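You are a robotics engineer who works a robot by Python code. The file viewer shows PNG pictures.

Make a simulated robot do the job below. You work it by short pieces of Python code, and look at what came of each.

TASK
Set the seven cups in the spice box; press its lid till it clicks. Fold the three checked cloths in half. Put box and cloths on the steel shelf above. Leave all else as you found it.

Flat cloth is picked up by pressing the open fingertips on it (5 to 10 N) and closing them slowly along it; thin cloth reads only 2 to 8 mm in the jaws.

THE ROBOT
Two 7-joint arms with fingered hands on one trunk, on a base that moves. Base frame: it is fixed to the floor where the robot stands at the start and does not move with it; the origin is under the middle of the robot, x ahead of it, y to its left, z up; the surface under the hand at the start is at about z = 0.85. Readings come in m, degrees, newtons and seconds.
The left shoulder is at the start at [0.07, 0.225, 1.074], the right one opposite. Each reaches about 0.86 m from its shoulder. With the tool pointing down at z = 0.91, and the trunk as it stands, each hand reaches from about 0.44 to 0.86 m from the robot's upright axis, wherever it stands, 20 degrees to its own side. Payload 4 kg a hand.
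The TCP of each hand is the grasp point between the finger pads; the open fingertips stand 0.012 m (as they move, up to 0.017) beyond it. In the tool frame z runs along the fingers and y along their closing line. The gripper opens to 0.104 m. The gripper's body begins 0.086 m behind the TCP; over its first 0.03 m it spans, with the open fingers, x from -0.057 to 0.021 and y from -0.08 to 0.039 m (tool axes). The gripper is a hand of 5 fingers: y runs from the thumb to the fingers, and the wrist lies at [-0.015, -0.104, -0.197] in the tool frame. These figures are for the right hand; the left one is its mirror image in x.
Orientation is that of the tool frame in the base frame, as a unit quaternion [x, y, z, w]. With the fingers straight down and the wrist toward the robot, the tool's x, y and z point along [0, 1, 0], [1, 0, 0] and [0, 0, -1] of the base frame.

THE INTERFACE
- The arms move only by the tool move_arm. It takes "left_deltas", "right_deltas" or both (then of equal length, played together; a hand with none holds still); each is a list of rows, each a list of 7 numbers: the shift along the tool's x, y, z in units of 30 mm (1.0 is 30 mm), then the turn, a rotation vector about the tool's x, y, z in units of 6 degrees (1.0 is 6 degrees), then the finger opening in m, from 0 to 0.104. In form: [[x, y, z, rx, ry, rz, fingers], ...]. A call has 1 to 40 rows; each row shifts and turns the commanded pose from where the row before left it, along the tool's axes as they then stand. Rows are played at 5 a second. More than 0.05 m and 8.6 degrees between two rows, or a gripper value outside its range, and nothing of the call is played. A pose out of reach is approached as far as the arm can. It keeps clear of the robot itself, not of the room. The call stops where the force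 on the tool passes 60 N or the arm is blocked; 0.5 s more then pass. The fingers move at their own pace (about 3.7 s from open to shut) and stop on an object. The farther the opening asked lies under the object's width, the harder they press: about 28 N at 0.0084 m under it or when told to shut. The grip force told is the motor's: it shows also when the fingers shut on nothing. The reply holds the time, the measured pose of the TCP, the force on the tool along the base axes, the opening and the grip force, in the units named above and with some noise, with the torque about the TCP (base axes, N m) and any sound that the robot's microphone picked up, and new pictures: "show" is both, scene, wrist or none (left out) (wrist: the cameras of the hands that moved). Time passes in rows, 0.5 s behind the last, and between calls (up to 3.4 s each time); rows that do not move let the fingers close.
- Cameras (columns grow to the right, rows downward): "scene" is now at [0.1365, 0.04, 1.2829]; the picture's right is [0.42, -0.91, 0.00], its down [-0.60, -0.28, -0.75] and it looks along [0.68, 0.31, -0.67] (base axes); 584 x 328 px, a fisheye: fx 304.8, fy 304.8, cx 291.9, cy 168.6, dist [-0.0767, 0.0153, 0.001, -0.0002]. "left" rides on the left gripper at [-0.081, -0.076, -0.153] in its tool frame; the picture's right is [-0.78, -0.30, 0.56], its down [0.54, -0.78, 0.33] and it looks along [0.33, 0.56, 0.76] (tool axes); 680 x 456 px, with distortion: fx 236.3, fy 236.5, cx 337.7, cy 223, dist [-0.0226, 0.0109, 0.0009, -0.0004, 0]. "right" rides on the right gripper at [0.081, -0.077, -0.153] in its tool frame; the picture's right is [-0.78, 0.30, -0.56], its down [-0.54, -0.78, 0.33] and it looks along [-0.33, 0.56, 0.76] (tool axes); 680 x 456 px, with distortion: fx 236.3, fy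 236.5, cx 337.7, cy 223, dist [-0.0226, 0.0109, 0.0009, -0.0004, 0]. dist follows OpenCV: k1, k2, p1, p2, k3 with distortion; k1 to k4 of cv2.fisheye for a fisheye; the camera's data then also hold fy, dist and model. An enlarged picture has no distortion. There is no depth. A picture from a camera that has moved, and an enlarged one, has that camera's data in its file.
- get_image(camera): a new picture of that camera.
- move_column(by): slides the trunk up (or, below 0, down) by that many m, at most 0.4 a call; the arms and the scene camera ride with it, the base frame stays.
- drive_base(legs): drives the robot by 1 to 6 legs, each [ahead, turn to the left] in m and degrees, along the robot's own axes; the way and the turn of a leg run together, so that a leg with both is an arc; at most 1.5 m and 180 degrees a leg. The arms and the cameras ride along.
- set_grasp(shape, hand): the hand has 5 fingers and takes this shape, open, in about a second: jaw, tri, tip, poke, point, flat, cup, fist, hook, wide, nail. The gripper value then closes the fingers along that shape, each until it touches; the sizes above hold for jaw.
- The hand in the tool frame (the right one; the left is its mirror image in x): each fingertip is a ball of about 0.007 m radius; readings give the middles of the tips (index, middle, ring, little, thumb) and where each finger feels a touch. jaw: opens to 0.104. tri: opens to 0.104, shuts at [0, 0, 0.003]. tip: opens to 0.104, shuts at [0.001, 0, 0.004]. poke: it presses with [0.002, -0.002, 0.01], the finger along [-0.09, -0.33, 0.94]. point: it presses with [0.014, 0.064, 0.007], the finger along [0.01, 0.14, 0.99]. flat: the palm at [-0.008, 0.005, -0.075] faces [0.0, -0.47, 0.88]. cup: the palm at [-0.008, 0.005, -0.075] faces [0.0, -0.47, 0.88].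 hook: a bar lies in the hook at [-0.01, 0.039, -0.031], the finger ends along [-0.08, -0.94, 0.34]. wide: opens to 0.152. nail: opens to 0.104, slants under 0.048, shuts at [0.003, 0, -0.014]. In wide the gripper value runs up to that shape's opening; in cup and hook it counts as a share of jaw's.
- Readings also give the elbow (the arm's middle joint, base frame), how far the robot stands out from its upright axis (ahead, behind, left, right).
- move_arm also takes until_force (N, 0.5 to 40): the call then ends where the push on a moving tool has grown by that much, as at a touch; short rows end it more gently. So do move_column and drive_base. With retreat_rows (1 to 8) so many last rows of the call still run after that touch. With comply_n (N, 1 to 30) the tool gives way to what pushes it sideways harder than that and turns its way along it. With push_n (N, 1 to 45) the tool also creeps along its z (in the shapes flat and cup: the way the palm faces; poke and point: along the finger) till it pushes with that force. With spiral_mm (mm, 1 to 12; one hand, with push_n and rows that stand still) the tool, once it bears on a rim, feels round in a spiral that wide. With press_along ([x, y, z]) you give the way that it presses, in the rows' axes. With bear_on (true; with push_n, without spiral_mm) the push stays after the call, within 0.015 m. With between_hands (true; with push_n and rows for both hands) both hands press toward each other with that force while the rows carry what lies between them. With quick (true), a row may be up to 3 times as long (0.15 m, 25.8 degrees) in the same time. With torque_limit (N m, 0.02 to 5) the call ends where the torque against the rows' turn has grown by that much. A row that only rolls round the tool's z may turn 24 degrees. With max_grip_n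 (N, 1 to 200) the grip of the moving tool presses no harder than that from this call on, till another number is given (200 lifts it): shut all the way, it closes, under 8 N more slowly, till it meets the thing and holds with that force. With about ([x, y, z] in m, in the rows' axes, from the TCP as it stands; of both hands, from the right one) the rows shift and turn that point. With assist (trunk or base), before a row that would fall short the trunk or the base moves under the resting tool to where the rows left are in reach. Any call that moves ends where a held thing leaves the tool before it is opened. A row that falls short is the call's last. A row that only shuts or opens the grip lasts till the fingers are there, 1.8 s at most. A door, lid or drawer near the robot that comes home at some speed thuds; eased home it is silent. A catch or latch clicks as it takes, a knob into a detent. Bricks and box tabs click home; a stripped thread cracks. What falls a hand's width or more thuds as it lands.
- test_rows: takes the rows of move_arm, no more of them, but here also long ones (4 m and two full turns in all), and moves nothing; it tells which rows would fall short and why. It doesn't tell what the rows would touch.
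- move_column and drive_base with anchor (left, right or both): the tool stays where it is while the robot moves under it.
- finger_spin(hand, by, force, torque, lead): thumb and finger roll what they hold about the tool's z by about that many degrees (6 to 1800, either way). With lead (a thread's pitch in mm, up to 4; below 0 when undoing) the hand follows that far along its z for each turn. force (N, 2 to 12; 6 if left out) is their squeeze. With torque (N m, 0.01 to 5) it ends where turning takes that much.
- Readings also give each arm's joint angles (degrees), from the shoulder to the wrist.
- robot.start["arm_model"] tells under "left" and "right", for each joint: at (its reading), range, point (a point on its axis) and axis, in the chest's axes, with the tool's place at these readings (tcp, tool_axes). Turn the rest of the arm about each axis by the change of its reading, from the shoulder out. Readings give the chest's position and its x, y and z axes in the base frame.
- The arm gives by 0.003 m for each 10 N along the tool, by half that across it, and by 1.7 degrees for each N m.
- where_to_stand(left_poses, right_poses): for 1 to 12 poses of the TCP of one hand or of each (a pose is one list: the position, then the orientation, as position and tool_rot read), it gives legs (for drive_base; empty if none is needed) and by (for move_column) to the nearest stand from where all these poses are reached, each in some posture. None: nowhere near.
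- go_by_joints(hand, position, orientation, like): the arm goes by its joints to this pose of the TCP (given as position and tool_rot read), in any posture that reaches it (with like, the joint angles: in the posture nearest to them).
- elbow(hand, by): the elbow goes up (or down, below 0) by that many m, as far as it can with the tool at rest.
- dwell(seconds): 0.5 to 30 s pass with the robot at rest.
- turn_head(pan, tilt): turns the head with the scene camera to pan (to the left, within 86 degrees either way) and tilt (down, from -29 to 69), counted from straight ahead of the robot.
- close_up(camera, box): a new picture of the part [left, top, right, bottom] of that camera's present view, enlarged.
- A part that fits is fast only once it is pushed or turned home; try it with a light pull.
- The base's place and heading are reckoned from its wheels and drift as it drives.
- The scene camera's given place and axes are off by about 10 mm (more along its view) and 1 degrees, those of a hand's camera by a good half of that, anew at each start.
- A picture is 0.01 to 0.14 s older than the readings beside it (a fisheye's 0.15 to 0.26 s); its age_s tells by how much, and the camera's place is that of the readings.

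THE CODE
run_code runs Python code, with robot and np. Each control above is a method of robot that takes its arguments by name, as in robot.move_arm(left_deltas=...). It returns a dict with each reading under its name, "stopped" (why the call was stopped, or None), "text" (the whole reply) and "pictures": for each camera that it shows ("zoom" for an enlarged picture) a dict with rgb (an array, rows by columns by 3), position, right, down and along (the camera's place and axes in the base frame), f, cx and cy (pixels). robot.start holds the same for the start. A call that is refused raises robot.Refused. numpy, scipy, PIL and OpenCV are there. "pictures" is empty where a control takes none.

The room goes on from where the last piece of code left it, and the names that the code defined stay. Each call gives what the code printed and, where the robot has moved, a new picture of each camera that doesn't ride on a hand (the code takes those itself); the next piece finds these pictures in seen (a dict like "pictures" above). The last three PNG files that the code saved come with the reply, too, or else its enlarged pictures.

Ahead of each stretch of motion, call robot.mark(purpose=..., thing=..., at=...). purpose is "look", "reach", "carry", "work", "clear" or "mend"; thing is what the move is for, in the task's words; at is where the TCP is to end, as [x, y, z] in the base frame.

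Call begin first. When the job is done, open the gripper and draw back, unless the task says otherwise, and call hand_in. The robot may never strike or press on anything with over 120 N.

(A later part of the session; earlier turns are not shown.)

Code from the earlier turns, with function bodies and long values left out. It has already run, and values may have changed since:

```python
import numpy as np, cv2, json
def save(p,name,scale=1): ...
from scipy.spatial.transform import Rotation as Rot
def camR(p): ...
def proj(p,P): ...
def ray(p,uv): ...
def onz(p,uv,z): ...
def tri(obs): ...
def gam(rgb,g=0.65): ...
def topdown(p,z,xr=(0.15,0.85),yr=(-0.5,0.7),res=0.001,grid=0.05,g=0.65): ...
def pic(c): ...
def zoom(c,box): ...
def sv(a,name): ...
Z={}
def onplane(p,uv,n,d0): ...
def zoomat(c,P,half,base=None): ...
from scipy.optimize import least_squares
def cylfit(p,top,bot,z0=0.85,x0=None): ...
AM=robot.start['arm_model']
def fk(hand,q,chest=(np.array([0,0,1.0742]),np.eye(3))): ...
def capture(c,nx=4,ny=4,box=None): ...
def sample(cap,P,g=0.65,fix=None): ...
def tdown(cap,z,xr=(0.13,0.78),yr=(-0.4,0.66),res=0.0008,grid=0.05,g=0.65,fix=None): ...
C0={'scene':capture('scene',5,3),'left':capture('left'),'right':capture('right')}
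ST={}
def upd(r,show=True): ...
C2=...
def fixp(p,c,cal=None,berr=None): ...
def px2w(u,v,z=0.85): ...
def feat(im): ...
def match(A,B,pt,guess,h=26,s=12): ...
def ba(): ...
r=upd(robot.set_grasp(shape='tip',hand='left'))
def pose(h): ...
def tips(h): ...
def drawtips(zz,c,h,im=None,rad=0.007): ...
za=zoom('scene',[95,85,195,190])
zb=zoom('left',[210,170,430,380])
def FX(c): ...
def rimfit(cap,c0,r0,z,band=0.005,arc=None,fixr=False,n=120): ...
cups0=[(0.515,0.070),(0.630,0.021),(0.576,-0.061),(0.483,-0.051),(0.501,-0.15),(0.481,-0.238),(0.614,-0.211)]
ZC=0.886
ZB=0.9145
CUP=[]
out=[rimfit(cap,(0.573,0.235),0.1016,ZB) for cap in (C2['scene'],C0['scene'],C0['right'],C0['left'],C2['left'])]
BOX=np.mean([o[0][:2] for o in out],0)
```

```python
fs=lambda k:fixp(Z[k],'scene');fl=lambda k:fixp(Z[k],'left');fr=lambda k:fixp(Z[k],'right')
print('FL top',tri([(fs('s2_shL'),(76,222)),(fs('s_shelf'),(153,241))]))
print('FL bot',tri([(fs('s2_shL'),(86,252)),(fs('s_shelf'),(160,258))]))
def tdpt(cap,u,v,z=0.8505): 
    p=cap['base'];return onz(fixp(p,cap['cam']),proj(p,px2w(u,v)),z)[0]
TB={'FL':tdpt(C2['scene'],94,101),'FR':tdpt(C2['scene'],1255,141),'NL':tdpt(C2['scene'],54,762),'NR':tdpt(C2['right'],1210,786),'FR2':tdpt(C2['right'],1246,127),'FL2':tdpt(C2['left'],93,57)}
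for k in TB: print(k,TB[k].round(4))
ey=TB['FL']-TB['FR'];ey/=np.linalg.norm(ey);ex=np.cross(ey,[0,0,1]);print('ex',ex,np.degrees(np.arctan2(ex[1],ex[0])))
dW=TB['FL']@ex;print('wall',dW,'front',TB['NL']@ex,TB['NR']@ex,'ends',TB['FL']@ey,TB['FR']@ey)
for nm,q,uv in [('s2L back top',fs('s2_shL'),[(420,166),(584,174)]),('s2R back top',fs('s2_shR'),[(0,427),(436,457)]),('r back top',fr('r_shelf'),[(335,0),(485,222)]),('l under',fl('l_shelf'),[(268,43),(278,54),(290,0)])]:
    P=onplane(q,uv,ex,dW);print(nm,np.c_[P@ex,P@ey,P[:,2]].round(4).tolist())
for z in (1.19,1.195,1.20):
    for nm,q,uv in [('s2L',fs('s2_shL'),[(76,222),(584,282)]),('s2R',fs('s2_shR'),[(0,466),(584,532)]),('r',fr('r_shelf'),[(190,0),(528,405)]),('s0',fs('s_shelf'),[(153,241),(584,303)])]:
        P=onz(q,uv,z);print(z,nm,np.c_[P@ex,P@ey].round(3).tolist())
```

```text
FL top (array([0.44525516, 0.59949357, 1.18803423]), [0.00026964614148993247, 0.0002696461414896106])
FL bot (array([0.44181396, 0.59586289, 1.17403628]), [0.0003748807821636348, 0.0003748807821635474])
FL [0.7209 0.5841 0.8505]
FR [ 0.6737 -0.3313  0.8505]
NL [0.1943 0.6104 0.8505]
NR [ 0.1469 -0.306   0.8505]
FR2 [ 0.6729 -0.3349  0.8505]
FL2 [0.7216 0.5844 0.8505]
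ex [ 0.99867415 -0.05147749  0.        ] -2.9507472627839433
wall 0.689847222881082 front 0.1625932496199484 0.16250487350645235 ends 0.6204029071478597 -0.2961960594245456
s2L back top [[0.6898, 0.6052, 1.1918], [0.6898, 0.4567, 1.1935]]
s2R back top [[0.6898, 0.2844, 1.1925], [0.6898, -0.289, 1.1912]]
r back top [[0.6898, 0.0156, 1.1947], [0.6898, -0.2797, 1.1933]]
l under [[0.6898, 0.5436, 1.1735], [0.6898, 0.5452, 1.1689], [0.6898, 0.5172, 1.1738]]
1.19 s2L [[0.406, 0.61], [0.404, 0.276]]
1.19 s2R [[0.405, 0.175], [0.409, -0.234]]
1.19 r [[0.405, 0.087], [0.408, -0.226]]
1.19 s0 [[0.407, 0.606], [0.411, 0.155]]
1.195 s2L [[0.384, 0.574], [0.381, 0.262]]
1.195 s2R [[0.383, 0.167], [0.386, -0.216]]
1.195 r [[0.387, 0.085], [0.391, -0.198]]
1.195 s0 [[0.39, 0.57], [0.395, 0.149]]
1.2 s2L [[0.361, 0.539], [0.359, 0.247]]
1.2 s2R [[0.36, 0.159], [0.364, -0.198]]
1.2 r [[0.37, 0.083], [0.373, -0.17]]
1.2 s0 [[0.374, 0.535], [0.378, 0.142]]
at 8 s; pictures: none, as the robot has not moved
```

```python
from scipy.ndimage import gaussian_filter1d
p,R=pose('left')
for nm,a,b in [('mid DIP',(318,301),(304,184)),('mid PIP',(365,250),(283,117)),('idx DIP',(431,278),(333,88)),('idx PIP',(402,239),(300,67)),('thumb IP',(186,424),(406,354))]:
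    X,e=tri([(fixp(za,'scene'),a),(fixp(zb,'left'),b)]);print(nm,((X-p)@R).round(3),np.round(e,4))
R0=np.array([[0,1,0],[1,0,0],[0,0,-1.]]).T
def ori(psi,phi=0,lean=0):
    return Rot.from_euler('z',psi,degrees=True).as_matrix()@R0@Rot.from_euler('x',-phi,degrees=True).as_matrix()@Rot.from_euler('y',lean,degrees=True).as_matrix()
def unori(R):
    y=R[:,1];psi=np.degrees(np.arctan2(y[1],y[0]));phi=np.degrees(np.arcsin(y[2]))
    M=ori(psi,phi).T@R;return psi,phi,np.degrees(np.arctan2(M[0,2],M[0,0]))
def cur(h,g=None):
    p,R=pose(h);return np.r_[p,unori(R),GR[h] if g is None else g]
GR={'left':0.104,'right':0.104}
def sched(W,T,sig=0.55):
    W=np.array(W,float);t=np.r_[0,np.cumsum(T)];pad=2.0*sig;tot=t[-1]+2*pad;n=int(np.ceil(tot-1e-6));k=20
    tt=np.linspace(-pad,t[-1]+pad,n*k+1)
    D=np.stack([np.interp(tt,t,W[:,i]) for i in range(W.shape[1])],1)
    if sig>0: D=gaussian_filter1d(D,sig*k*n/tot,axis=0,mode='nearest',truncate=2.0)
    D=D[::k];D[0]=W[0];D[-1]=W[-1];return D
def durs(W,v,w=6.5):
    W=np.array(W,float);T=[]
    v=np.broadcast_to(v,(len(W)-1,))
    for i in range(len(W)-1):
        a,b=W[i],W[i+1];ang=np.degrees(Rot.from_matrix(ori(*a[3:6]).T@ori(*b[3:6])).magnitude())
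        T.append(max(np.linalg.norm(b[:3]-a[:3])/v[i],ang/w,0.3))
    return T
def path(W,v=0.035,sig=0.55,w=6.5): return sched(W,durs(W,v,w),sig)
def torows(D):
    rows=[]
    for a,b in zip(D[:-1],D[1:]):
        Ra,Rb=ori(*a[3:6]),ori(*b[3:6])
        rows.append([float(x) for x in np.r_[Ra.T@(b[:3]-a[:3])/0.03,np.degrees(Rot.from_matrix(Ra.T@Rb).as_rotvec())/6,np.clip(b[6],0,0.152)]])
    return rows
def dense(D,k=5):
    t=np.linspace(0,len(D)-1,(len(D)-1)*k+1);return np.stack([np.interp(t,np.arange(len(D)),D[:,i]) for i in range(D.shape[1])],1)
SH=dict(u0=0.405,z0=1.170,z1=1.192,v0=-0.295,v1=0.612)
def dshelf(P):
    P=np.atleast_2d(P);u=P@ex;v=P@ey;z=P[:,2]
    return np.sqrt(np.maximum(SH['u0']-u,0)**2+np.maximum(np.maximum(SH['v0']-v,v-SH['v1']),0)**2+np.maximum(np.maximum(SH['z0']-z,z-SH['z1']),0)**2)
def dtube(P,c,r,z0,z1):
    P=np.atleast_2d(P);return np.hypot(np.hypot(P[:,0]-c[0],P[:,1]-c[1])-r,np.maximum(np.maximum(P[:,2]-z1,z0-P[:,2]),0))
def handsph(h,g):
    s=1 if h=='left' else -1;y=g/2+0.007;k=g/0.104
    S=[((0,y,0.0035),0.007),((0,y+0.009-0.011*k,-0.008),0.009),((0,y+0.02-0.03*k,-0.026),0.010),
       ((0,-y,0.003),0.007),((0,-y-0.007+0.008*k,-0.012),0.011),((0,-y-0.016+0.018*k,-0.033),0.012),((0,-y-0.026+0.03*k,-0.057),0.02),
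       ((0.013,0.014,-0.034),0.009),((0.012,0.03,-0.04),0.010),((0.029,0.012,-0.042),0.009),((0.03,0.03,-0.047),0.010),((0.045,0.02,-0.055),0.010),
       ((0.015,0.005,-0.085),0.03),((0.015,-0.04,-0.115),0.04),((-0.081,-0.076,-0.153),0.028),((0.015,-0.104,-0.197),0.05)]
    return np.array([[s*a[0][0],a[0][1],a[0][2]] for a in S]),np.array([a[1] for a in S])
aa=np.linspace(0,2*np.pi,36,endpoint=False)
def cuppts(side): return np.array([[0.0306*np.cos(a),side*0.030+0.0306*np.sin(a),z] for a in aa for z in(-0.0065,0.011,0.029)])
def check(h,D,held=None,cups=(),box=True):
    m={'shelf':9,'wall':9,'hand-box':9,'hand-cups':9,'cup-box':9,'cup-cups':9,'low':9}
    for d in dense(D):
        R=ori(*d[3:6]);c,r=handsph(h,d[6]);P=d[:3]+c@R.T
        m['shelf']=min(m['shelf'],(dshelf(P)-r).min());m['wall']=min(m['wall'],(dW-P@ex-r).min());m['low']=min(m['low'],(P[:,2]-r).min())
        if box: m['hand-box']=min(m['hand-box'],(dtube(P,BOX,0.1016,0.85,ZB)-r).min())
        for c_ in cups: m['hand-cups']=min(m['hand-cups'],(dtube(P,c_,0.03,0.85,ZC+0.002)-r).min())
        if held is not None:
            Q=d[:3]+held@R.T
            if box: m['cup-box']=min(m['cup-box'],dtube(Q,BOX,0.1016,0.85,ZB).min())
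            for c_ in cups: m['cup-cups']=min(m['cup-cups'],dtube(Q,c_,0.03,0.85,ZC+0.002).min())
    return {k:round(float(v),4) for k,v in m.items() if v<9}
def go(h,D,show=True,**kw):
    r=upd(robot.move_arm(**{h+'_deltas':torows(D)},**kw),False);GR[h]=float(D[-1][6])
    if show: rep(h,r,D[-1])
    return r
def rep(h,r,tgt=None):
    c=cur(h);print(h,'t',r['clock'],'stop:',r['stopped'],'at',c[:3].round(4),c[3:6].round(1),'err',None if tgt is None else ((c[:3]-tgt[:3])*1000).round(1),'w',r[h+'_grip_width'],'g',r[h+'_gripper_force'],'F',r[h+'_ft_force'],'el',r[h+'_elbow'])
    for l in r['text'].split('\n'):
        if any(w in l.lower() for w in('sound','touch','short','click','thud','feel')): print('   ',l)
def test(h,D): 
    r=robot.test_rows(**{h+'_deltas':torows(D)});print('test:',r['text'][:400])
def dirv(a): return np.array([np.cos(np.radians(a)),np.sin(np.radians(a))])
ZG=0.8795;GO=0.024
def pinch(c,psi,side): return np.asarray(c)-side*0.030*dirv(psi)   # side +1: cup ahead of the TCP
t0=pinch(CUP[0],-40,-1)
W=[cur('left'),[0.40,0.22,0.955,-22,14,0,0.05],[*(t0+[-0.02,0.02]),0.93,-38,10,0,GO],[*t0,0.903,-40,0,0,GO]]
D=path(W,[0.04,0.035,0.015]);print(len(D),check('left',D,cups=CUP));test('left',D)
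```

```text
mid DIP [ 0.012  0.015 -0.017] [0.0023 0.0023]
mid PIP [ 0.008  0.039 -0.027] [0.002 0.002]
idx DIP [-0.008  0.05  -0.012] [0.0024 0.0024]
idx PIP [-0.011  0.044 -0.035] [0.0004 0.0004]
thumb IP [-0.009 -0.054 -0.02 ] [0.0003 0.0003]
18 {'shelf': 0.014, 'wall': 0.1109, 'hand-box': 0.0411, 'hand-cups': 0.0148, 'low': 0.8925}
test: left hand would fall short: row 15, 16 (row 15: joint 1, 2 at its end (1 is at the shoulder); short by 0.014 m and 4.0 degrees; another posture of the arm reaches the last pose; with assist the robot looks for a place from which the rows are in reach)
left fingertips at the last pose, as now bent (base frame): [[0.573, 0.014, 0.9], [0.532, 0.06, 0.949], [0.539, 0.075, 0.956], [0.545, 0.085, 0.96],
at 8 s; pictures: scene
```

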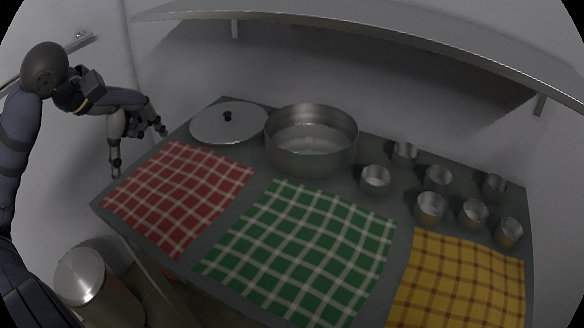

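```python
p,R=pose('left')
for nm,a,b,x in [('mid DIP',(318,301),(304,184),0.003),('mid PIP',(365,250),(283,117),0.003),('idx DIP',(431,278),(333,88),-0.008)]:
    A=onplane(fixp(za,'scene'),a,R[:,0],p@R[:,0]+x)[0];B=onplane(fixp(zb,'left'),b,R[:,0],p@R[:,0]+x)[0];print(nm,((A-p)@R).round(3),((B-p)@R).round(3))
def chest(): return np.array(ST['chest position']),np.array(ST['chest axes']).T
def ik(h,d,q0,ez=None,ch=None):
    ch=ch or chest();Rt=ori(*d[3:6]);rg=np.array(AM[h]['range'])
    def f(q):
        pts,t,T=fk(h,q,ch);e=np.r_[(t-d[:3])*1000,Rot.from_matrix(Rt.T@T).as_rotvec()*200,(q-q0)*0.002]
        return e if ez is None else np.r_[e,(pts[3][2]-ez)*20]
    s=least_squares(f,np.clip(q0,rg[:,0]+.1,rg[:,1]-.1),bounds=(rg[:,0],rg[:,1]));return s.x,float(np.abs(s.fun[:6]).max())
q0=np.array([60,30,20,70,60,-60,20.])
for nm,c,psi,side in [('c0',CUP[0],-40,-1),('c1',CUP[1],-25,1),('c6',CUP[6],-50,1),('c5',CUP[5],-40,1),('b80',BOX+0.0675*dirv(80),-60,-1),('b200',BOX+0.0675*dirv(200),10,-1),('b20',BOX+0.0675*dirv(20),10,1)]:
    d=np.r_[pinch(c,psi,side),ZG,psi,0,0]
    for ez in(0.93,1.0,1.07):
        q,e=ik('left',d,q0,ez);pts,_,_=fk('left',q,chest());print(nm,ez,q.round(0),round(e,2),pts[3].round(3))
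```

```text
mid DIP [ 0.003  0.012 -0.024] [ 0.003  0.004 -0.03 ]
mid PIP [ 0.003  0.038 -0.031] [ 0.003  0.031 -0.033]
idx DIP [-0.008  0.053 -0.013] [-0.008  0.048 -0.011]
c0 0.93 [ 60.  17. -42.  85.  50. -84.   4.] 0.0 [0.253 0.311 0.93 ]
c0 1.0 [ 74.  27. -65.  85.  65. -69.  13.] 0.0 [0.262 0.358 1.   ]
c0 1.07 [ 89.  30. -88.  85.  78. -56.  18.] 0.0 [0.265 0.373 1.07 ]
c1 0.93 [ 61.   2. -30.  68.  28. -85.   6.] 0.0 [0.266 0.228 0.93 ]
c1 1.0 [ 75.  15. -62.  68.  54. -71.  21.] 0.0 [0.283 0.297 1.   ]
c1 1.07 [ 89.  19. -88.  68.  71. -58.  29.] 0.0 [0.287 0.315 1.07 ]
c6 0.93 [ 89. -23. -86.  14.  95. -54. -16.] 3.33 [0.265 0.078 1.074]
c6 1.0 [ 90. -23. -88.  14.  97. -53. -16.] 3.32 [0.265 0.078 1.074]
c6 1.07 [ 90. -23. -90.  14.  99. -53. -16.] 3.31 [0.265 0.078 1.075]
c5 0.93 [ 59. -21. -45.  70.  22. -86.  18.] 0.0 [0.236 0.095 0.93 ]
c5 1.0 [ 75. -11. -69.  70.  47. -75.  34.] 0.0 [0.281 0.146 1.   ]
c5 1.07 [ 89.  -8. -88.  70.  64. -63.  43.] 0.0 [0.293 0.16  1.07 ]
b80 0.93 [ 69.  13.   5.  43.  36. -99. -64.] 0.03 [0.275 0.302 0.977]
b80 1.0 [ 72.  26. -33.  43.  73. -87. -56.] 0.0 [0.26  0.362 1.   ]
b80 1.07 [ 88.  35. -85.  43. 116. -70. -57.] 0.0 [0.251 0.397 1.069]
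b200 0.93 [ 57.  31. -39.  94.  31. -95.  43.] 0.0 [0.22  0.384 0.93 ]
b200 1.0 [ 71.  40. -63.  94.  45. -85.  56.] 0.0 [0.22  0.426 1.   ]
b200 1.07 [ 88.  44. -88.  94.  56. -74.  65.] 0.0 [0.22  0.439 1.07 ]
b20 0.93 [ 59.  22. -28.  75.  23. -88.  27.] 0.0 [0.243 0.339 0.93 ]
b20 1.0 [ 72.  34. -59.  75.  45. -78.  42.] 0.0 [0.24  0.398 1.   ]
b20 1.07 [ 89.  38. -87.  75.  60. -67.  52.] 0.0 [0.239 0.415 1.069]
at 8 s; pictures: none, as the robot has not moved
```

```python
def jpath(h,q1,g,n=12):
    q0=np.array(ST[h+'_joint angles']);D=[];E=[]
    for s in np.linspace(0,1,n):
        pts,t,T=fk(h,q0*(1-s)+q1*s,chest());D.append(np.r_[t,unori(T),g]);E.append(pts[3])
    return np.array(D),np.array(E)
d1=np.array([0.42,0.17,0.955,-28,14,0])
q1,e=ik('left',d1,np.array([60,45,-40,110,60,-80,20.]),0.99);print(q1.round(0),e)
D,E=jpath('left',q1,0.104);print(np.c_[D[:,:6],E].round(3));print(check('left',D,cups=CUP))
```

```text
[ 60.  56. -45. 125.  60. -72.  32.] 3.653137514969671e-05
[[ 2.7200e-01  4.1200e-01  1.0020e+00  1.0400e-01 -3.0000e-02  7.0000e-03
  -4.2000e-02  5.4800e-01  1.0050e+00]
 [ 2.8800e-01  4.0300e-01  9.9100e-01 -5.0600e-01  1.0820e+00 -2.2070e+00
  -3.3000e-02  5.4500e-01  9.9200e-01]
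 [ 3.0400e-01  3.9000e-01  9.8100e-01 -1.5540e+00  2.2550e+00 -4.1860e+00
  -2.1000e-02  5.4200e-01  9.8100e-01]
 [ 3.2000e-01  3.7300e-01  9.7300e-01 -3.0340e+00  3.5050e+00 -5.8530e+00
  -7.0000e-03  5.3800e-01  9.7100e-01]
 [ 3.3700e-01  3.5400e-01  9.6600e-01 -4.9330e+00  4.8420e+00 -7.1280e+00
   9.0000e-03  5.3300e-01  9.6400e-01]
 [ 3.5400e-01  3.3100e-01  9.6100e-01 -7.2340e+00  6.2580e+00 -7.9380e+00
   2.7000e-02  5.2900e-01  9.5800e-01]
 [ 3.6900e-01  3.0600e-01  9.5700e-01 -9.9170e+00  7.7310e+00 -8.2140e+00
   4.6000e-02  5.2300e-01  9.5600e-01]
 [ 3.8300e-01  2.7900e-01  9.5600e-01 -1.2957e+01  9.2210e+00 -7.8960e+00
   6.6000e-02  5.1800e-01  9.5600e-01]
 [ 3.9500e-01  2.5100e-01  9.5500e-01 -1.6326e+01  1.0671e+01 -6.9360e+00
   8.6000e-02  5.1100e-01  9.6000e-01]
 [ 4.0600e-01  2.2300e-01  9.5500e-01 -1.9991e+01  1.2009e+01 -5.3030e+00
   1.0700e-01  5.0500e-01  9.6700e-01]
 [ 4.1400e-01  1.9600e-01  9.5500e-01 -2.3903e+01  1.3149e+01 -2.9860e+00
   1.2600e-01  4.9800e-01  9.7700e-01]
 [ 4.2000e-01  1.7000e-01  9.5500e-01 -2.8000e+01  1.4000e+01 -0.0000e+00
   1.4500e-01  4.9100e-01  9.9000e-01]]
{'shelf': 0.082, 'wall': 0.2195, 'hand-box': 0.0446, 'hand-cups': 0.0855, 'low': 0.9308}
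at 8 s; pictures: none, as the robot has not moved
```

```python
np.set_printoptions(suppress=True,linewidth=170)
def handsph(h,g):
    s=1 if h=='left' else -1;y=g/2+0.007;k=g/0.104
    S=[((0,y,0.0035),0.007),((0,y+0.009-0.016*k,-0.008-0.004*k),0.009),((0,y+0.02-0.034*k,-0.028),0.010),
       ((0,-y,0.003),0.007),((0,-y-0.009+0.014*k,-0.016),0.011),((0,-y-0.016+0.02*k,-0.035),0.012),((0,-y-0.026+0.035*k,-0.057),0.02),
       ((0.012,0.012,-0.025),0.009),((0.012,0.037,-0.031),0.010),((0.029,0.008,-0.033),0.009),((0.03,0.033,-0.04),0.010),((0.045,0.02,-0.048),0.012),
       ((0.015,0.005,-0.085),0.03),((0.015,-0.04,-0.115),0.04),((-0.081,-0.076,-0.153),0.028),((0.015,-0.104,-0.197),0.05)]
    return np.array([[s*a[0][0],a[0][1],a[0][2]] for a in S]),np.array([a[1] for a in S])
def quat(d): return [float(x) for x in Rot.from_matrix(ori(*d[3:6])).as_quat()]
def mark(purpose,thing,d): robot.mark(purpose=purpose,thing=thing,at=[float(x) for x in d[:3]])
mark('reach','cup',[*t0,ZG])
r=upd(robot.go_by_joints(hand='left',position=[float(x) for x in d1[:3]],orientation=quat(d1),like=[float(x) for x in q1]),False);rep('left',r,d1);print(r['left_joint angles'])
W=[cur('left'),[*(t0+[-0.025,0.025]),0.93,-38,9,0,GO],[*t0,0.903,-40,0,0,GO]]
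D=path(W,[0.025,0.012]);print(len(D),check('left',D,cups=CUP));
tr=robot.test_rows(left_deltas=torows(D));print(tr['text'][:300])
if 'short' not in tr['text']:
    r=go('left',D);print(r['left_joint angles'],r['left_fingertips'])
    za=zoomat('scene',pose('left')[0]+[0,0,0.02],45);sv(drawtips(za,'scene','left'),'a.png')
    zb=zoom('left',[230,180,430,330]);sv(drawtips(zb,'left','left'),'b.png')
```

```text
left t 10.9 stop: None at [0.4203 0.17   0.955 ] [-27.8  14.   -0.1] err [0.3 0.  0. ] w 0.1039 g 0.0 F [-0.4, 2.2, -1.2] el [0.146, 0.49, 0.986]
[59.2, 55.5, -43.6, 125.1, 60.0, -72.2, 31.8]
13 {'shelf': 0.012, 'wall': 0.1089, 'hand-box': 0.0525, 'hand-cups': 0.0141, 'low': 0.8925}
every row is in reach
left fingertips at the last pose, as now bent (base frame): [[0.573, 0.014, 0.901], [0.532, 0.06, 0.95], [0.539, 0.075, 0.958], [0.546, 0.085, 0.964], [0.483, 0.09, 0.901]]
left t 13.7 stop: None at [0.5284 0.0509 0.9028] [-40.3  -0.1   0.3] err [-0.8 -0.7 -0.2] w 0.023 g 0.0 F [-1.1, 0.9, 0.9] el [0.265, 0.344, 0.987]
[71.5, 23.9, -56.7, 85.0, 62.1, -76.5, 10.7] [[-0.0006, 0.0193, 0.0038], [0.0093, -0.0033, -0.0467], [0.0248, -0.0072, -0.0554], [0.0359, -0.0085, -0.0623], [0.0004, -0.0198, 0.0031]]
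at 14 s; pictures: scene, a.png, b.png
```

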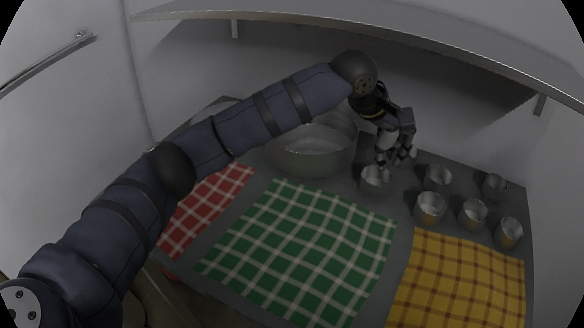

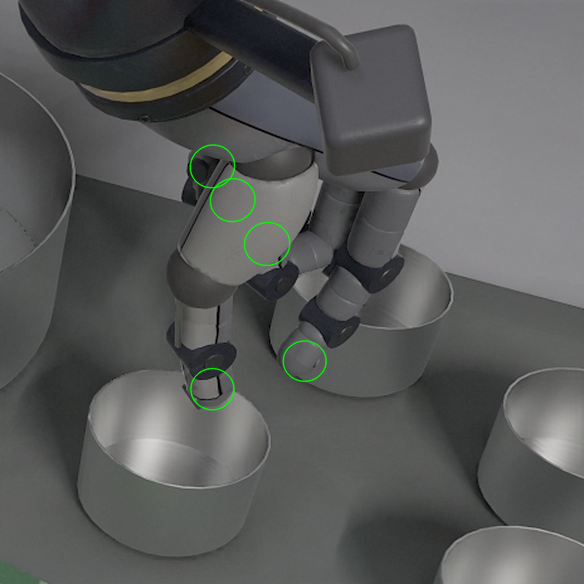

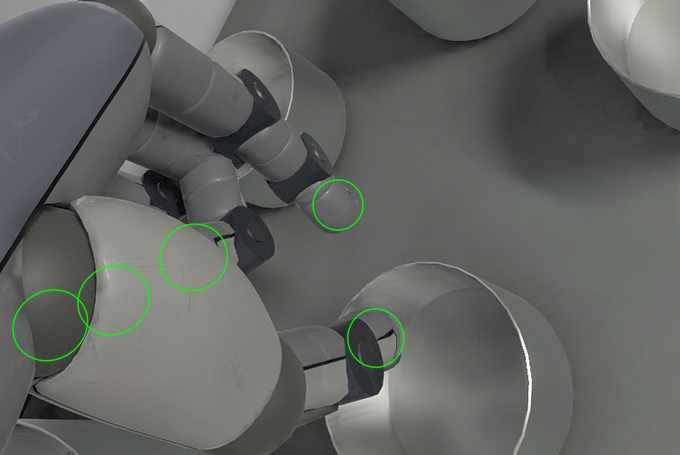

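```python
def capat(c,Ps,half):
    b=pic(c);return {'cam':c,'base':b,'tiles':[zoomat(c,P,half,b) for P in Ps]}
C3=capture('left',3,3,(260,60,680,456))
for i in (0,2,3,4,5): print(i,CUP[i].round(4),rimfit(C3,CUP[i],0.03,ZC))
pts,_,_=fk('left',ST['left_joint angles'],chest());w=pts[5];print('wrist',w)
zz=zoomat('scene',w,45);q=fixp(zz,'scene');im=gam(zz['rgb']).copy()
d=w-q['position'];d/=np.linalg.norm(d);e1=np.cross(d,[0,0,1]);e1/=np.linalg.norm(e1);e2=np.cross(d,e1)
for r_ in (0.001,0.035,0.04,0.045,0.05):
    uv=proj(q,[w+r_*(np.cos(a)*e1+np.sin(a)*e2) for a in np.linspace(0,6.283,60)]);cv2.polylines(im,[uv.astype(np.int32)],True,(0,255,0),1)
sv(im,'a.png')
```

```text
0 [0.5062 0.0709] (array([0.5055, 0.0703, 0.0301]), 84)
2 [ 0.5665 -0.0596] (array([ 0.566 , -0.0605,  0.0301]), 86)
3 [ 0.4746 -0.0482] (array([ 0.474 , -0.0487,  0.0301]), 88)
4 [ 0.4927 -0.1464] (array([ 0.4922, -0.1471,  0.0301]), 83)
5 [ 0.4722 -0.2367] (array([ 0.4592, -0.2656,  0.0601]), 7)
wrist [0.45789423 0.12874835 1.10061045]
at 14 s; pictures: a.png
```

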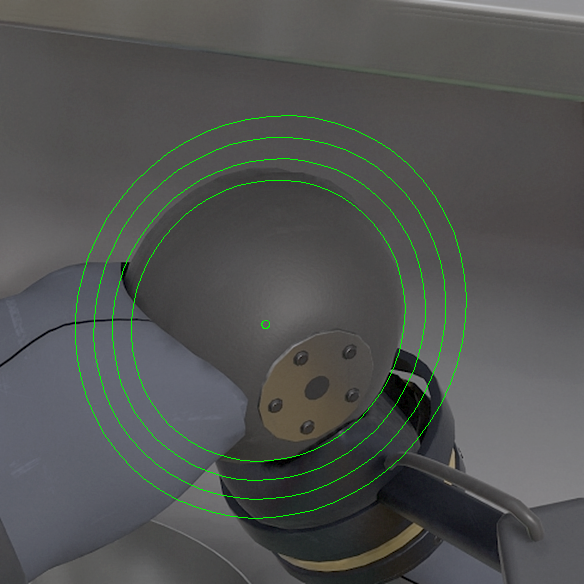

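```python
def hold(h,g,n=1): 
    c=cur(h);c[6]=g;return c
mark('reach','cup',[*t0,ZG])
a=cur('left');D=path([a,[*t0,ZG,-40,0,0,GO]],0.012)
D=np.vstack([D,np.r_[D[-1][:6],0.0],np.r_[D[-1][:6],0.0]])
r=go('left',D,max_grip_n=15);print(r['text'])
za=zoomat('scene',pose('left')[0]+[0,0,0.01],35);sv(drawtips(za,'scene','left'),'a.png')
zb=zoom('left',[250,200,450,350]);sv(drawtips(zb,'left','left'),'b.png')
```

```text
left t 16.8 stop: None at [0.5295 0.0514 0.8795] [-39.9   0.   -0.3] err [ 0.3 -0.2  0. ] w 0.0 g 15.1 F [0.2, -0.4, 0.6] el [0.26, 0.346, 0.975]
    left_touch: [[0.0, -0.0003, 0.0046], -, -, -, [-0.0002, -0.0033, 0.0028]]
clock: 16.8
left_position: [0.5295, 0.0514, 0.8795]
left_tool_rot: [0.906, 0.423, -0.002, 0.001]
left_ft_force: [0.2, -0.4, 0.6]
left_mean force: [0.22, -0.36, 0.62]
left_ft_torque: [0.17, 0.05, 0.16]
left_grip_width: 0.0
left_gripper_force: 15.1
left_shape: tip
left_fingertips: [[-0.0018, 0.0044, 0.0042], [0.0087, -0.0044, -0.0544], [0.0244, -0.0072, -0.0619], [0.0368, -0.0081, -0.0671], [0.0013, -0.0071, 0.0019]]
left_touch: [[0.0, -0.0003, 0.0046], -, -, -, [-0.0002, -0.0033, 0.0028]]
left_joint angles: [69.0, 24.3, -57.2, 84.9, 60.8, -74.1, 10.6]
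left_elbow: [0.26, 0.346, 0.975]
right_position: [0.2723, -0.4123, 1.0017]
right_tool_rot: [0.707, 0.707, 0.002, 0.0]
right_ft_force: [-0.3, -0.2, 1.3]
right_mean force: [-0.02, -0.05, 1.28]
right_ft_torque: [0.06, -0.01, -0.07]
right_grip_width: 0.1037
right_gripper_force: 0.0
right_shape: jaw
right_fingertips: [[0.0062, 0.0587, 0.0033], [-0.0111, 0.059, 0.0037], [-0.0283, 0.0595, 0.0003], [-0.0431, 0.0566, -0.019], [0.0007, -0.0584, 0.002]]
right_joint angles: [-18.0, 74.3, 56.8, 129.7, 83.5, -96.0, 26.5]
right_elbow: [-0.042, -0.547, 1.002]
left joints allow a turn about the tool's z of: [80.0, -140.0]
trunk travel left (down, up): [-0.569, 0.371]
robot x, y, heading: [-0.1023, 0.0046, 0.1]
stands out: [0.69, 0.27, 0.42, 0.62]
chest position: [-0.1004, -0.0002, 1.0748]
chest axes: [[1.0, 0.0023, -0.0002], [-0.0023, 1.0, 0.0001], [0.0002, -0.0001, 1.0]]
head pan, tilt: [24.7, 41.7]
at 17 s; pictures: scene, a.png, b.png
```

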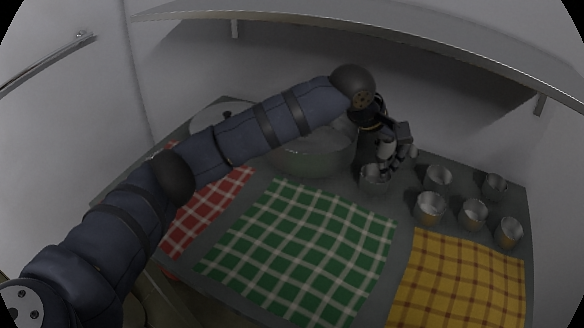

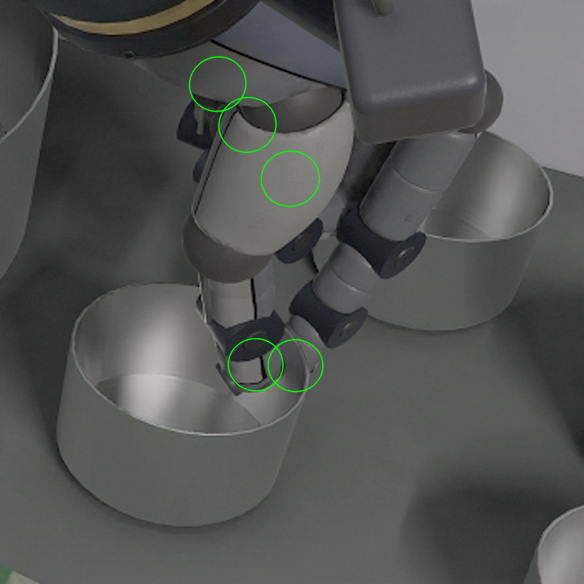

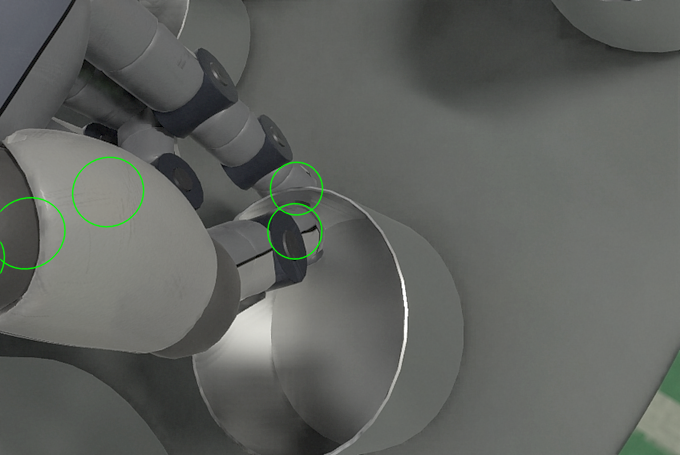

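```python
from scipy.ndimage import map_coordinates
def circ(v,r,a):
    Rn=Rot.from_rotvec([v[3],v[4],0]).as_matrix();return v[:3]+(np.stack([np.cos(a),np.sin(a),0*a],1)*r)@Rn.T
def fit3(views,v0,r=0.030,bands=(0.004,0.003,0.002,0.0012,0.0012),free=(0,1,2,3,4),save=None,n=144):
    a=np.linspace(0,2*np.pi,n,endpoint=False);v=np.array(v0,float);free=list(free)
    Q=[(fixp(z,c),cv2.GaussianBlur(z['rgb'].astype(np.float32).mean(2),(0,0),0.7)) for z,c in views]
    for b in bands:
        ob=[]
        for q,g in Q:
            P=circ(v,r,a);uv=proj(q,P);tg=proj(q,circ(v,r,a+0.01))-uv;tg/=np.linalg.norm(tg,axis=1,keepdims=True)+1e-9;nr=np.stack([-tg[:,1],tg[:,0]],1)
            ppm=q['f']/((P-q['position'])@q['along']).mean();B=b*ppm;k=max(2.0,0.0011*ppm);s=np.arange(-B,B,0.25)
            def I(o): return sum(map_coordinates(g,[uv[:,1,None]+nr[:,1,None]*(s+o)+tg[:,1,None]*t,uv[:,0,None]+nr[:,0,None]*(s+o)+tg[:,0,None]*t],order=1,cval=0) for t in(-2,0,2))/3
            rid=I(0)-np.maximum(I(-k),I(k));j=rid.argmax(1);ok=rid.max(1)>2.0
            ob.append((q,a[ok],(uv+nr*s[j][:,None])[ok],nr[ok],ppm))
        def f(x):
            w=v.copy();w[free]=x
            return np.concatenate([((proj(q,circ(w,r,aa_))-pt)*nr).sum(1)/ppm for q,aa_,pt,nr,ppm in ob if len(aa_)])
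        s_=least_squares(f,v[free],loss='cauchy',f_scale=max(b/8,0.0002),x_scale=np.array([1e-3]*3+[0.03]*2)[free]);v[free]=s_.x
    if save:
        ims=[]
        for (z,c),(q,g) in zip(views,Q):
            im=gam(z['rgb']).copy()
            for u in proj(q,circ(v,r,a[::3])): cv2.circle(im,(int(u[0]),int(u[1])),1,(255,0,0),-1)
            ims.append(cv2.resize(im,(int(im.shape[1]*500/im.shape[0]),500)))
        sv(np.hstack(ims),save)
    return v,int((np.abs(s_.fun)<0.0004).sum()),len(s_.fun)
def heldcup(side,v0=None,save='a.png',h='left'):
    p,R=pose(h);c=p+R@np.array([0,side*0.03,-0.0065]);nz=-R[:,2];rv=np.cross([0,0,1],nz)
    if v0 is None: v0=np.r_[c,rv[:2]]
    vs=[(zoomat('scene',v0[:3],30),'scene'),(zoomat(h,v0[:3],100),h)]
    v,n,N=fit3(vs,v0,bands=(0.007,0.005,0.004,0.003,0.002,0.0012),save=save)
    nn=Rot.from_rotvec([v[3],v[4],0]).as_matrix()[:,2]
    print('rim centre',v[:3].round(4),'tilt',np.degrees(v[3:]).round(1),'in tool',((v[:3]-p)@R).round(4),'normal in tool',(nn@R).round(3),n,N)
    return v,(v[:3]-p)@R,nn@R
hv=heldcup(-1)
```

```text
rim centre [0.5096 0.0733 0.8874] tilt [0.3 0.2] in tool [ 0.004  -0.0293 -0.0079] normal in tool [-0.006  0.006 -1.   ] 182 202
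at 17 s; pictures: a.png
```

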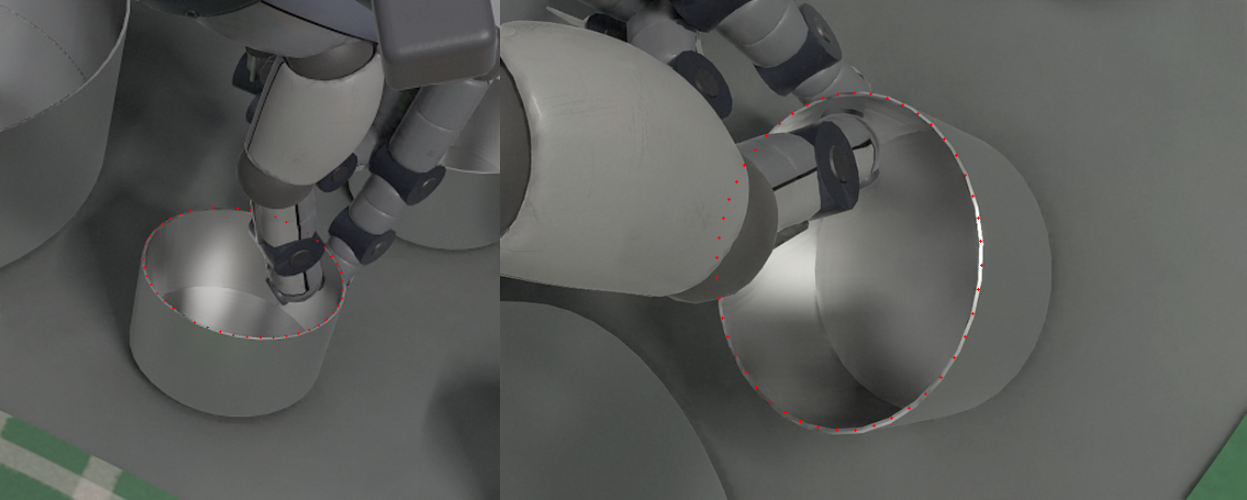

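```python
_hs=handsph
def handsph(h,g):
    c,r=_hs(h,g);r=r.copy();r[-1]=0.042;return c,r
def cupfrom(ct,nt):
    nt=nt/np.linalg.norm(nt);e1=np.cross(nt,[0,1,0]);e1/=np.linalg.norm(e1);e2=np.cross(nt,e1)
    return np.array([ct+0.0306*(np.cos(a)*e1+np.sin(a)*e2)-nt*z for a in aa for z in(0,0.018,0.0355)])
def tcpfor(cxy,ct,nt,psi,phi,lean=0,depth=0.018):
    return np.asarray(cxy)-(ori(psi,phi,lean)@(ct-nt*depth))[:2]
RING=0.0675;PLACED=[];LEFT=list(range(1,7))
ct,nt=hv[1],hv[2];held=cupfrom(ct,nt)
a=cur('left');al,psi=80,-60
cin=BOX+0.052*dirv(al)
W=[a,[*a[:2],0.912,-40,1,0,0],[a[0],a[1]+0.003,0.977,-45,25,0,0],[*tcpfor(cin,ct,nt,psi,25),0.977,psi,25,0,0],[*tcpfor(cin,ct,nt,psi,11),0.938,psi,11,0,0]]
D=path(W,[0.018,0.025,0.03,0.018]);print(len(D),check('left',D,held,[CUP[i] for i in LEFT]));test('left',D)
```

```text
19 {'shelf': 0.0147, 'wall': 0.0565, 'hand-box': 0.0492, 'hand-cups': 0.0246, 'cup-box': 0.0124, 'cup-cups': 0.0591, 'low': 0.869}
test: every row is in reach
left fingertips at the last pose, as now bent (base frame): [[0.592, 0.256, 0.935], [0.592, 0.278, 0.991], [0.604, 0.29, 0.998], [0.612, 0.297, 1.004], [0.589, 0.268, 0.935]]
at 17 s; pictures: scene
```

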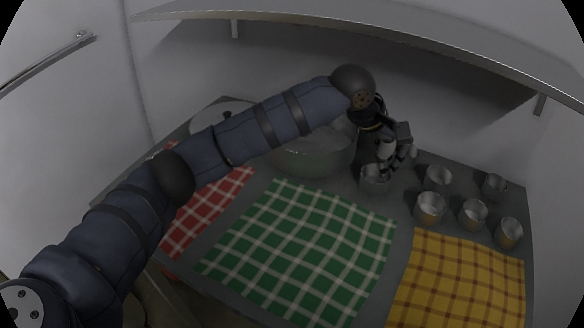

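```python
mark('carry','cup',[*tcpfor(BOX+RING*dirv(al),ct,nt,psi,0),0.881])
r=go('left',D);print(r['left_fingertips'],r['left_joint angles'])
hv=heldcup(-1)
```

```text
left t 20.7 stop: None at [0.5917 0.2615 0.9381] [-59.8  10.8  -0.1] err [-0.4  0.9  0.1] w 0.0 g 14.9 F [-1.0, -0.7, -0.3] el [0.241, 0.403, 1.013]
    left_touch: [[0.0006, -0.0004, 0.0033], -, -, -, [0.0001, -0.0034, 0.0026]]
[[-0.0018, 0.0044, 0.0042], [0.0094, -0.0029, -0.0578], [0.0254, -0.0038, -0.0661], [0.037, -0.0055, -0.0712], [-0.0011, -0.0081, 0.0023]] [74.3, 34.9, -42.1, 53.0, 92.0, -80.4, -50.2]
rim centre [0.5778 0.2898 0.9428] tilt [-8.5 -4.5] in tool [ 0.0022 -0.0301 -0.0105] normal in tool [ 0.006  0.02  -1.   ] 129 199
at 21 s; pictures: scene, a.png
```

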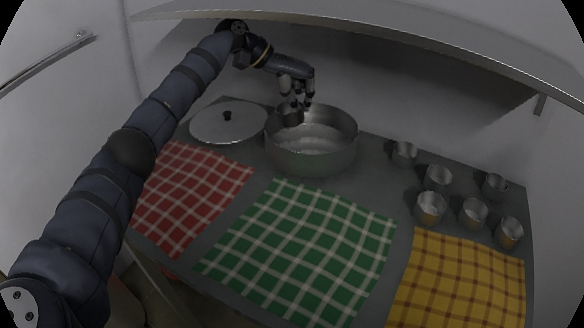

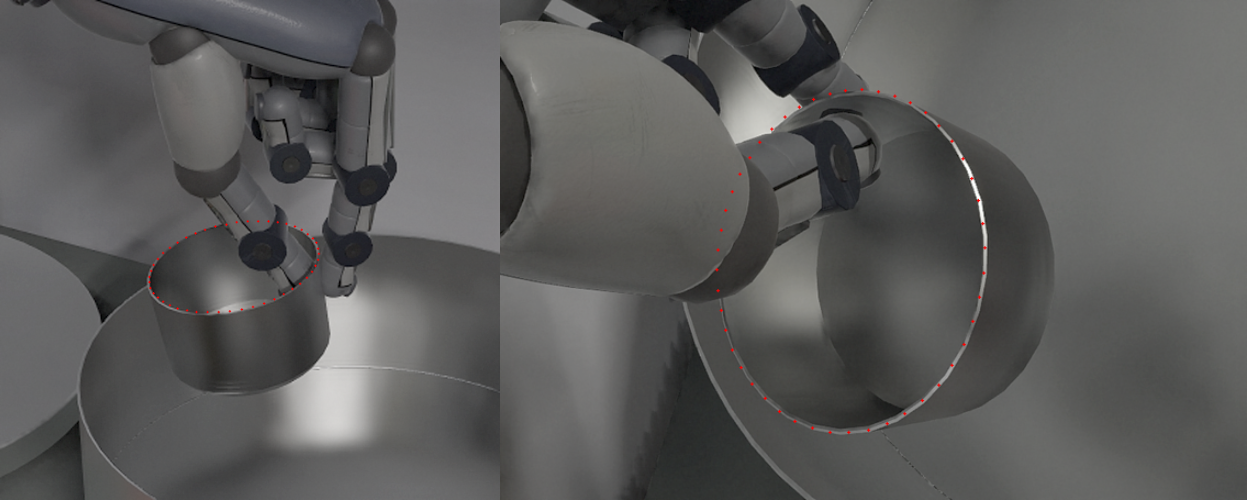

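```python
ct=np.array([0.003,-0.030,-0.008]);nt=np.array([0,0.01,-1.]);held=cupfrom(ct,nt)
ZP=0.8795
cf=BOX+RING*dirv(al);a=cur('left')
W=[a,[*tcpfor(BOX+0.06*dirv(al),ct,nt,psi,0),0.905,psi,0,0,0],[*tcpfor(cf,ct,nt,psi,0),0.887,psi,0,0,0],[*tcpfor(cf,ct,nt,psi,0),ZP,psi,0,0,0]]
D=path(W,[0.016,0.012,0.006]);print(len(D),check('left',D,held,[CUP[i] for i in LEFT]))
r=go('left',D)
def release(h='left',g=0.02,zup=0.905,phi=0,thing='cup',shift=(0,0)):
    a=cur(h);b=a.copy();b[6]=g;b[:2]+=shift;c=b.copy();c[2]=zup;c[4]=phi
    D=np.vstack([a,b,b,path([b,c],0.014)[1:]]);mark('clear',thing,c);return go(h,D)
r=release()
def boxview(save='a.png',hand=True):
    cs=capat('scene',[np.r_[BOX+[0,0.05],0.89],np.r_[BOX+[0,-0.05],0.89]],36)
    ims=[tdown(cs,ZC+0.0015,(BOX[0]-0.13,BOX[0]+0.13),(BOX[1]-0.13,BOX[1]+0.13),0.0004,fix=FX('scene'))];cl=None
    if hand:
        cl=capture('left',2,2,(200,60,680,456));ims.append(tdown(cl,ZC+0.0015,(BOX[0]-0.13,BOX[0]+0.13),(BOX[1]-0.13,BOX[1]+0.13),0.0004,fix=FX('left')))
    sv(np.hstack(ims),save);return cs,cl
cs,cl=boxview()
print('want',cf.round(4),rimfit(cs,cf,0.03,ZC+0.0015),rimfit(cl,cf,0.03,ZC+0.0015),'box',rimfit(cs,BOX,0.1016,ZB),rimfit(cl,BOX,0.1016,ZB))
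```

```text
9 {'shelf': 0.0159, 'wall': 0.0467, 'hand-box': 0.0088, 'hand-cups': 0.1841, 'cup-box': 0.0034, 'cup-cups': 0.205, 'low': 0.869}
left t 22.8 stop: None at [0.5971 0.2725 0.8821] [-60.1   0.4   0.2] err [-0.2 -1.1  2.6] w 0.0 g 13.7 F [0.3, 0.3, 3.9] el [0.253, 0.384, 1.016]
    left_touch: [[-0.0024, 0.0016, 0.004], -, -, -, [-0.0014, -0.0019, 0.0032]]
left t 25.5 stop: None at [0.5971 0.2736 0.902 ] [-60.1  -0.2   0.2] err [ 0.   1.1 -3. ] w 0.0197 g 0.1 F [-1.5, 0.9, -0.8] el [0.256, 0.382, 1.027]
want [0.5848 0.3012] (array([0.5859, 0.3005, 0.0308]), 24) (array([0.5824, 0.2974, 0.0301]), 70) box (array([0.573 , 0.2351, 0.1016]), 75) (array([0.5741, 0.2336, 0.1018]), 78)
at 25 s; pictures: scene, a.png
```

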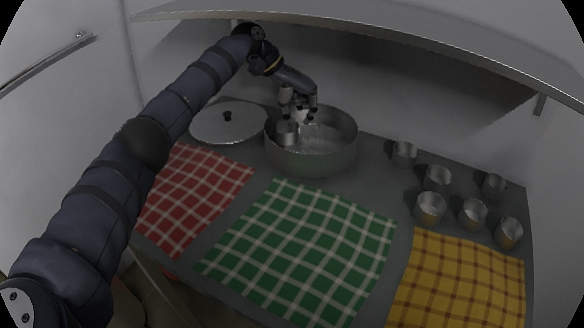

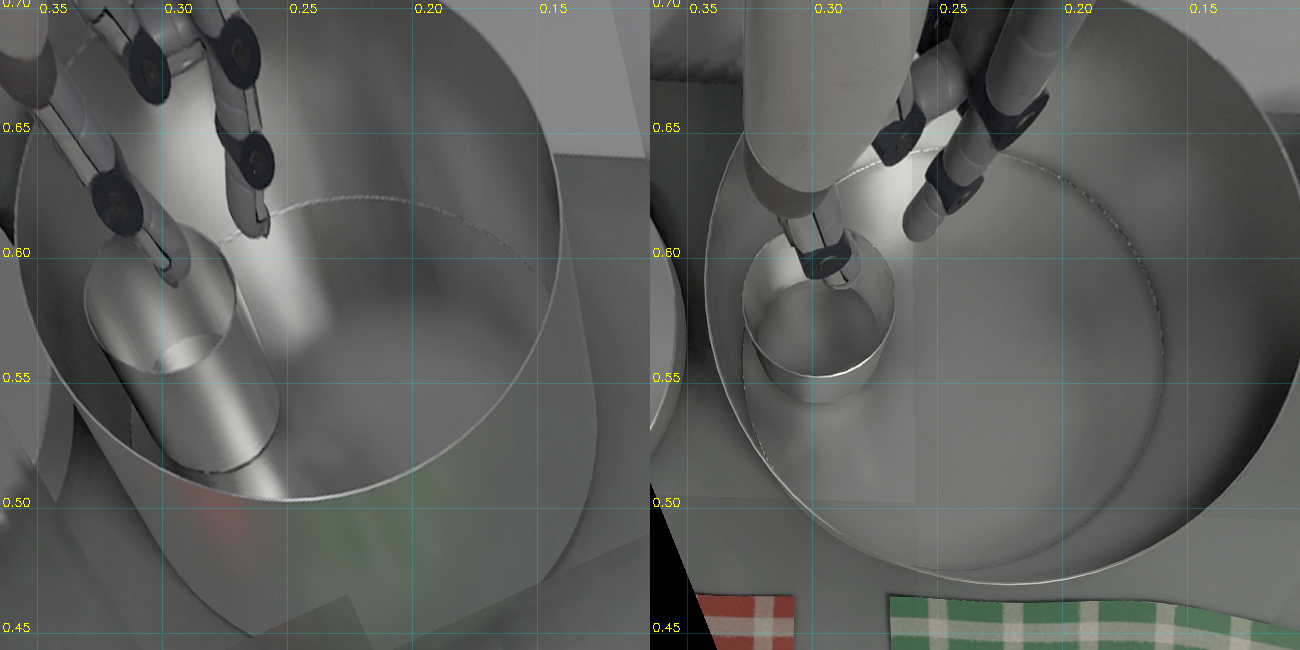

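```python
CMD={}
def start(h):
    c=cur(h)
    if h in CMD and np.linalg.norm(CMD[h][:3]-c[:3])<0.012: c=CMD[h].copy();c[6]=GR[h]
    return c
def go(h,D,show=True,**kw):
    r=upd(robot.move_arm(**{h+'_deltas':torows(D)},**kw),False);GR[h]=float(D[-1][6])
    if r['stopped'] or 'push_n' in kw or 'comply_n' in kw: CMD.pop(h,None)
    else: CMD[h]=D[-1].copy()
    if show: rep(h,r,D[-1])
    return r
def release(h='left',g=0.02,zup=0.905,phi=0,thing='cup',shift=(0,0)):
    a=start(h);b=a.copy();b[6]=g;b[:2]+=shift;c=b.copy();c[2]=zup;c[4]=phi
    D=np.vstack([a,b,b,path([b,c],0.014)[1:]]);mark('clear',thing,c);return go(h,D)
ZI=0.8895
v,n,N=fit3([(cs['tiles'][0],'scene'),(zoomat('left',np.r_[cf,ZI],80),'left')],np.r_[0.5825,0.298,ZI,0,0],free=(0,1,2));print(v,n,N,np.linalg.norm(v[:2]-BOX))
PLACED=[v[:2].copy()]
def reachcup(i,psi,side,lean=0,zg=ZG,run=True):
    a=start('left');t=pinch(CUP[i],psi,side);u=(t-a[:2])/np.linalg.norm(t-a[:2])
    pm=a[3]+(psi-a[3])*0.15
    W=[a,[*(a[:2]+u*0.012),0.945,pm,16,a[5]*0.8,GO],[*(t-u*0.03),0.942,psi,15,lean,GO],[*t,0.908,psi,1.5,lean,GO],[*t,zg,psi,0,lean,GO]]
    D=path(W,[0.022,0.04,0.022,0.013]);ck=check('left',D,None,[CUP[j] for j in LEFT]+PLACED);print(len(D),ck)
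    D=np.vstack([D,np.r_[D[-1][:6],0.0],np.r_[D[-1][:6],0.0]])
    tx=robot.test_rows(left_deltas=torows(D))['text'];print(tx[:300].split('\n')[0])
    if 'short' in tx or min(ck['shelf']-0.008,ck['wall']-0.005,ck['hand-box']-0.003,ck['hand-cups']-0.001)<0 or not run: print('NOT RUN');return None
    mark('reach','cup',D[-1]);r=go('left',D,max_grip_n=15);LEFT.remove(i);print(r['left_fingertips'][0],r['left_fingertips'][4],r['left_joint angles']);return r
r=reachcup(1,-20,1)
if r: hv=heldcup(1)
```

```text
[0.58110236 0.29734641 0.89085157 0.         0.        ] 94 132 0.06313307809021682
16 {'shelf': 0.0223, 'wall': 0.047, 'hand-box': 0.0137, 'hand-cups': 0.0095, 'low': 0.869}
every row is in reach
left t 30.5 stop: None at [0.5919 0.0326 0.8804] [-20.    0.   -0.2] err [-0.2 -0.9  0.9] w 0.0 g 15.2 F [-1.2, 0.2, 0.7] el [0.282, 0.288, 0.991]
    left_touch: [[-0.0018, -0.001, 0.0041], -, -, -, [-0.0008, -0.0034, 0.0022]]
[-0.002, 0.003, 0.0038] [-0.0008, -0.0093, 0.0012] [73.2, 13.8, -59.1, 69.6, 47.7, -74.7, 26.8]
rim centre [0.6146 0.0213 0.8871] tilt [-0.3  1.3] in tool [-0.0029  0.0252 -0.0067] normal in tool [ 0.01   0.021 -1.   ] 120 180
at 30 s; pictures: scene, a.png
```

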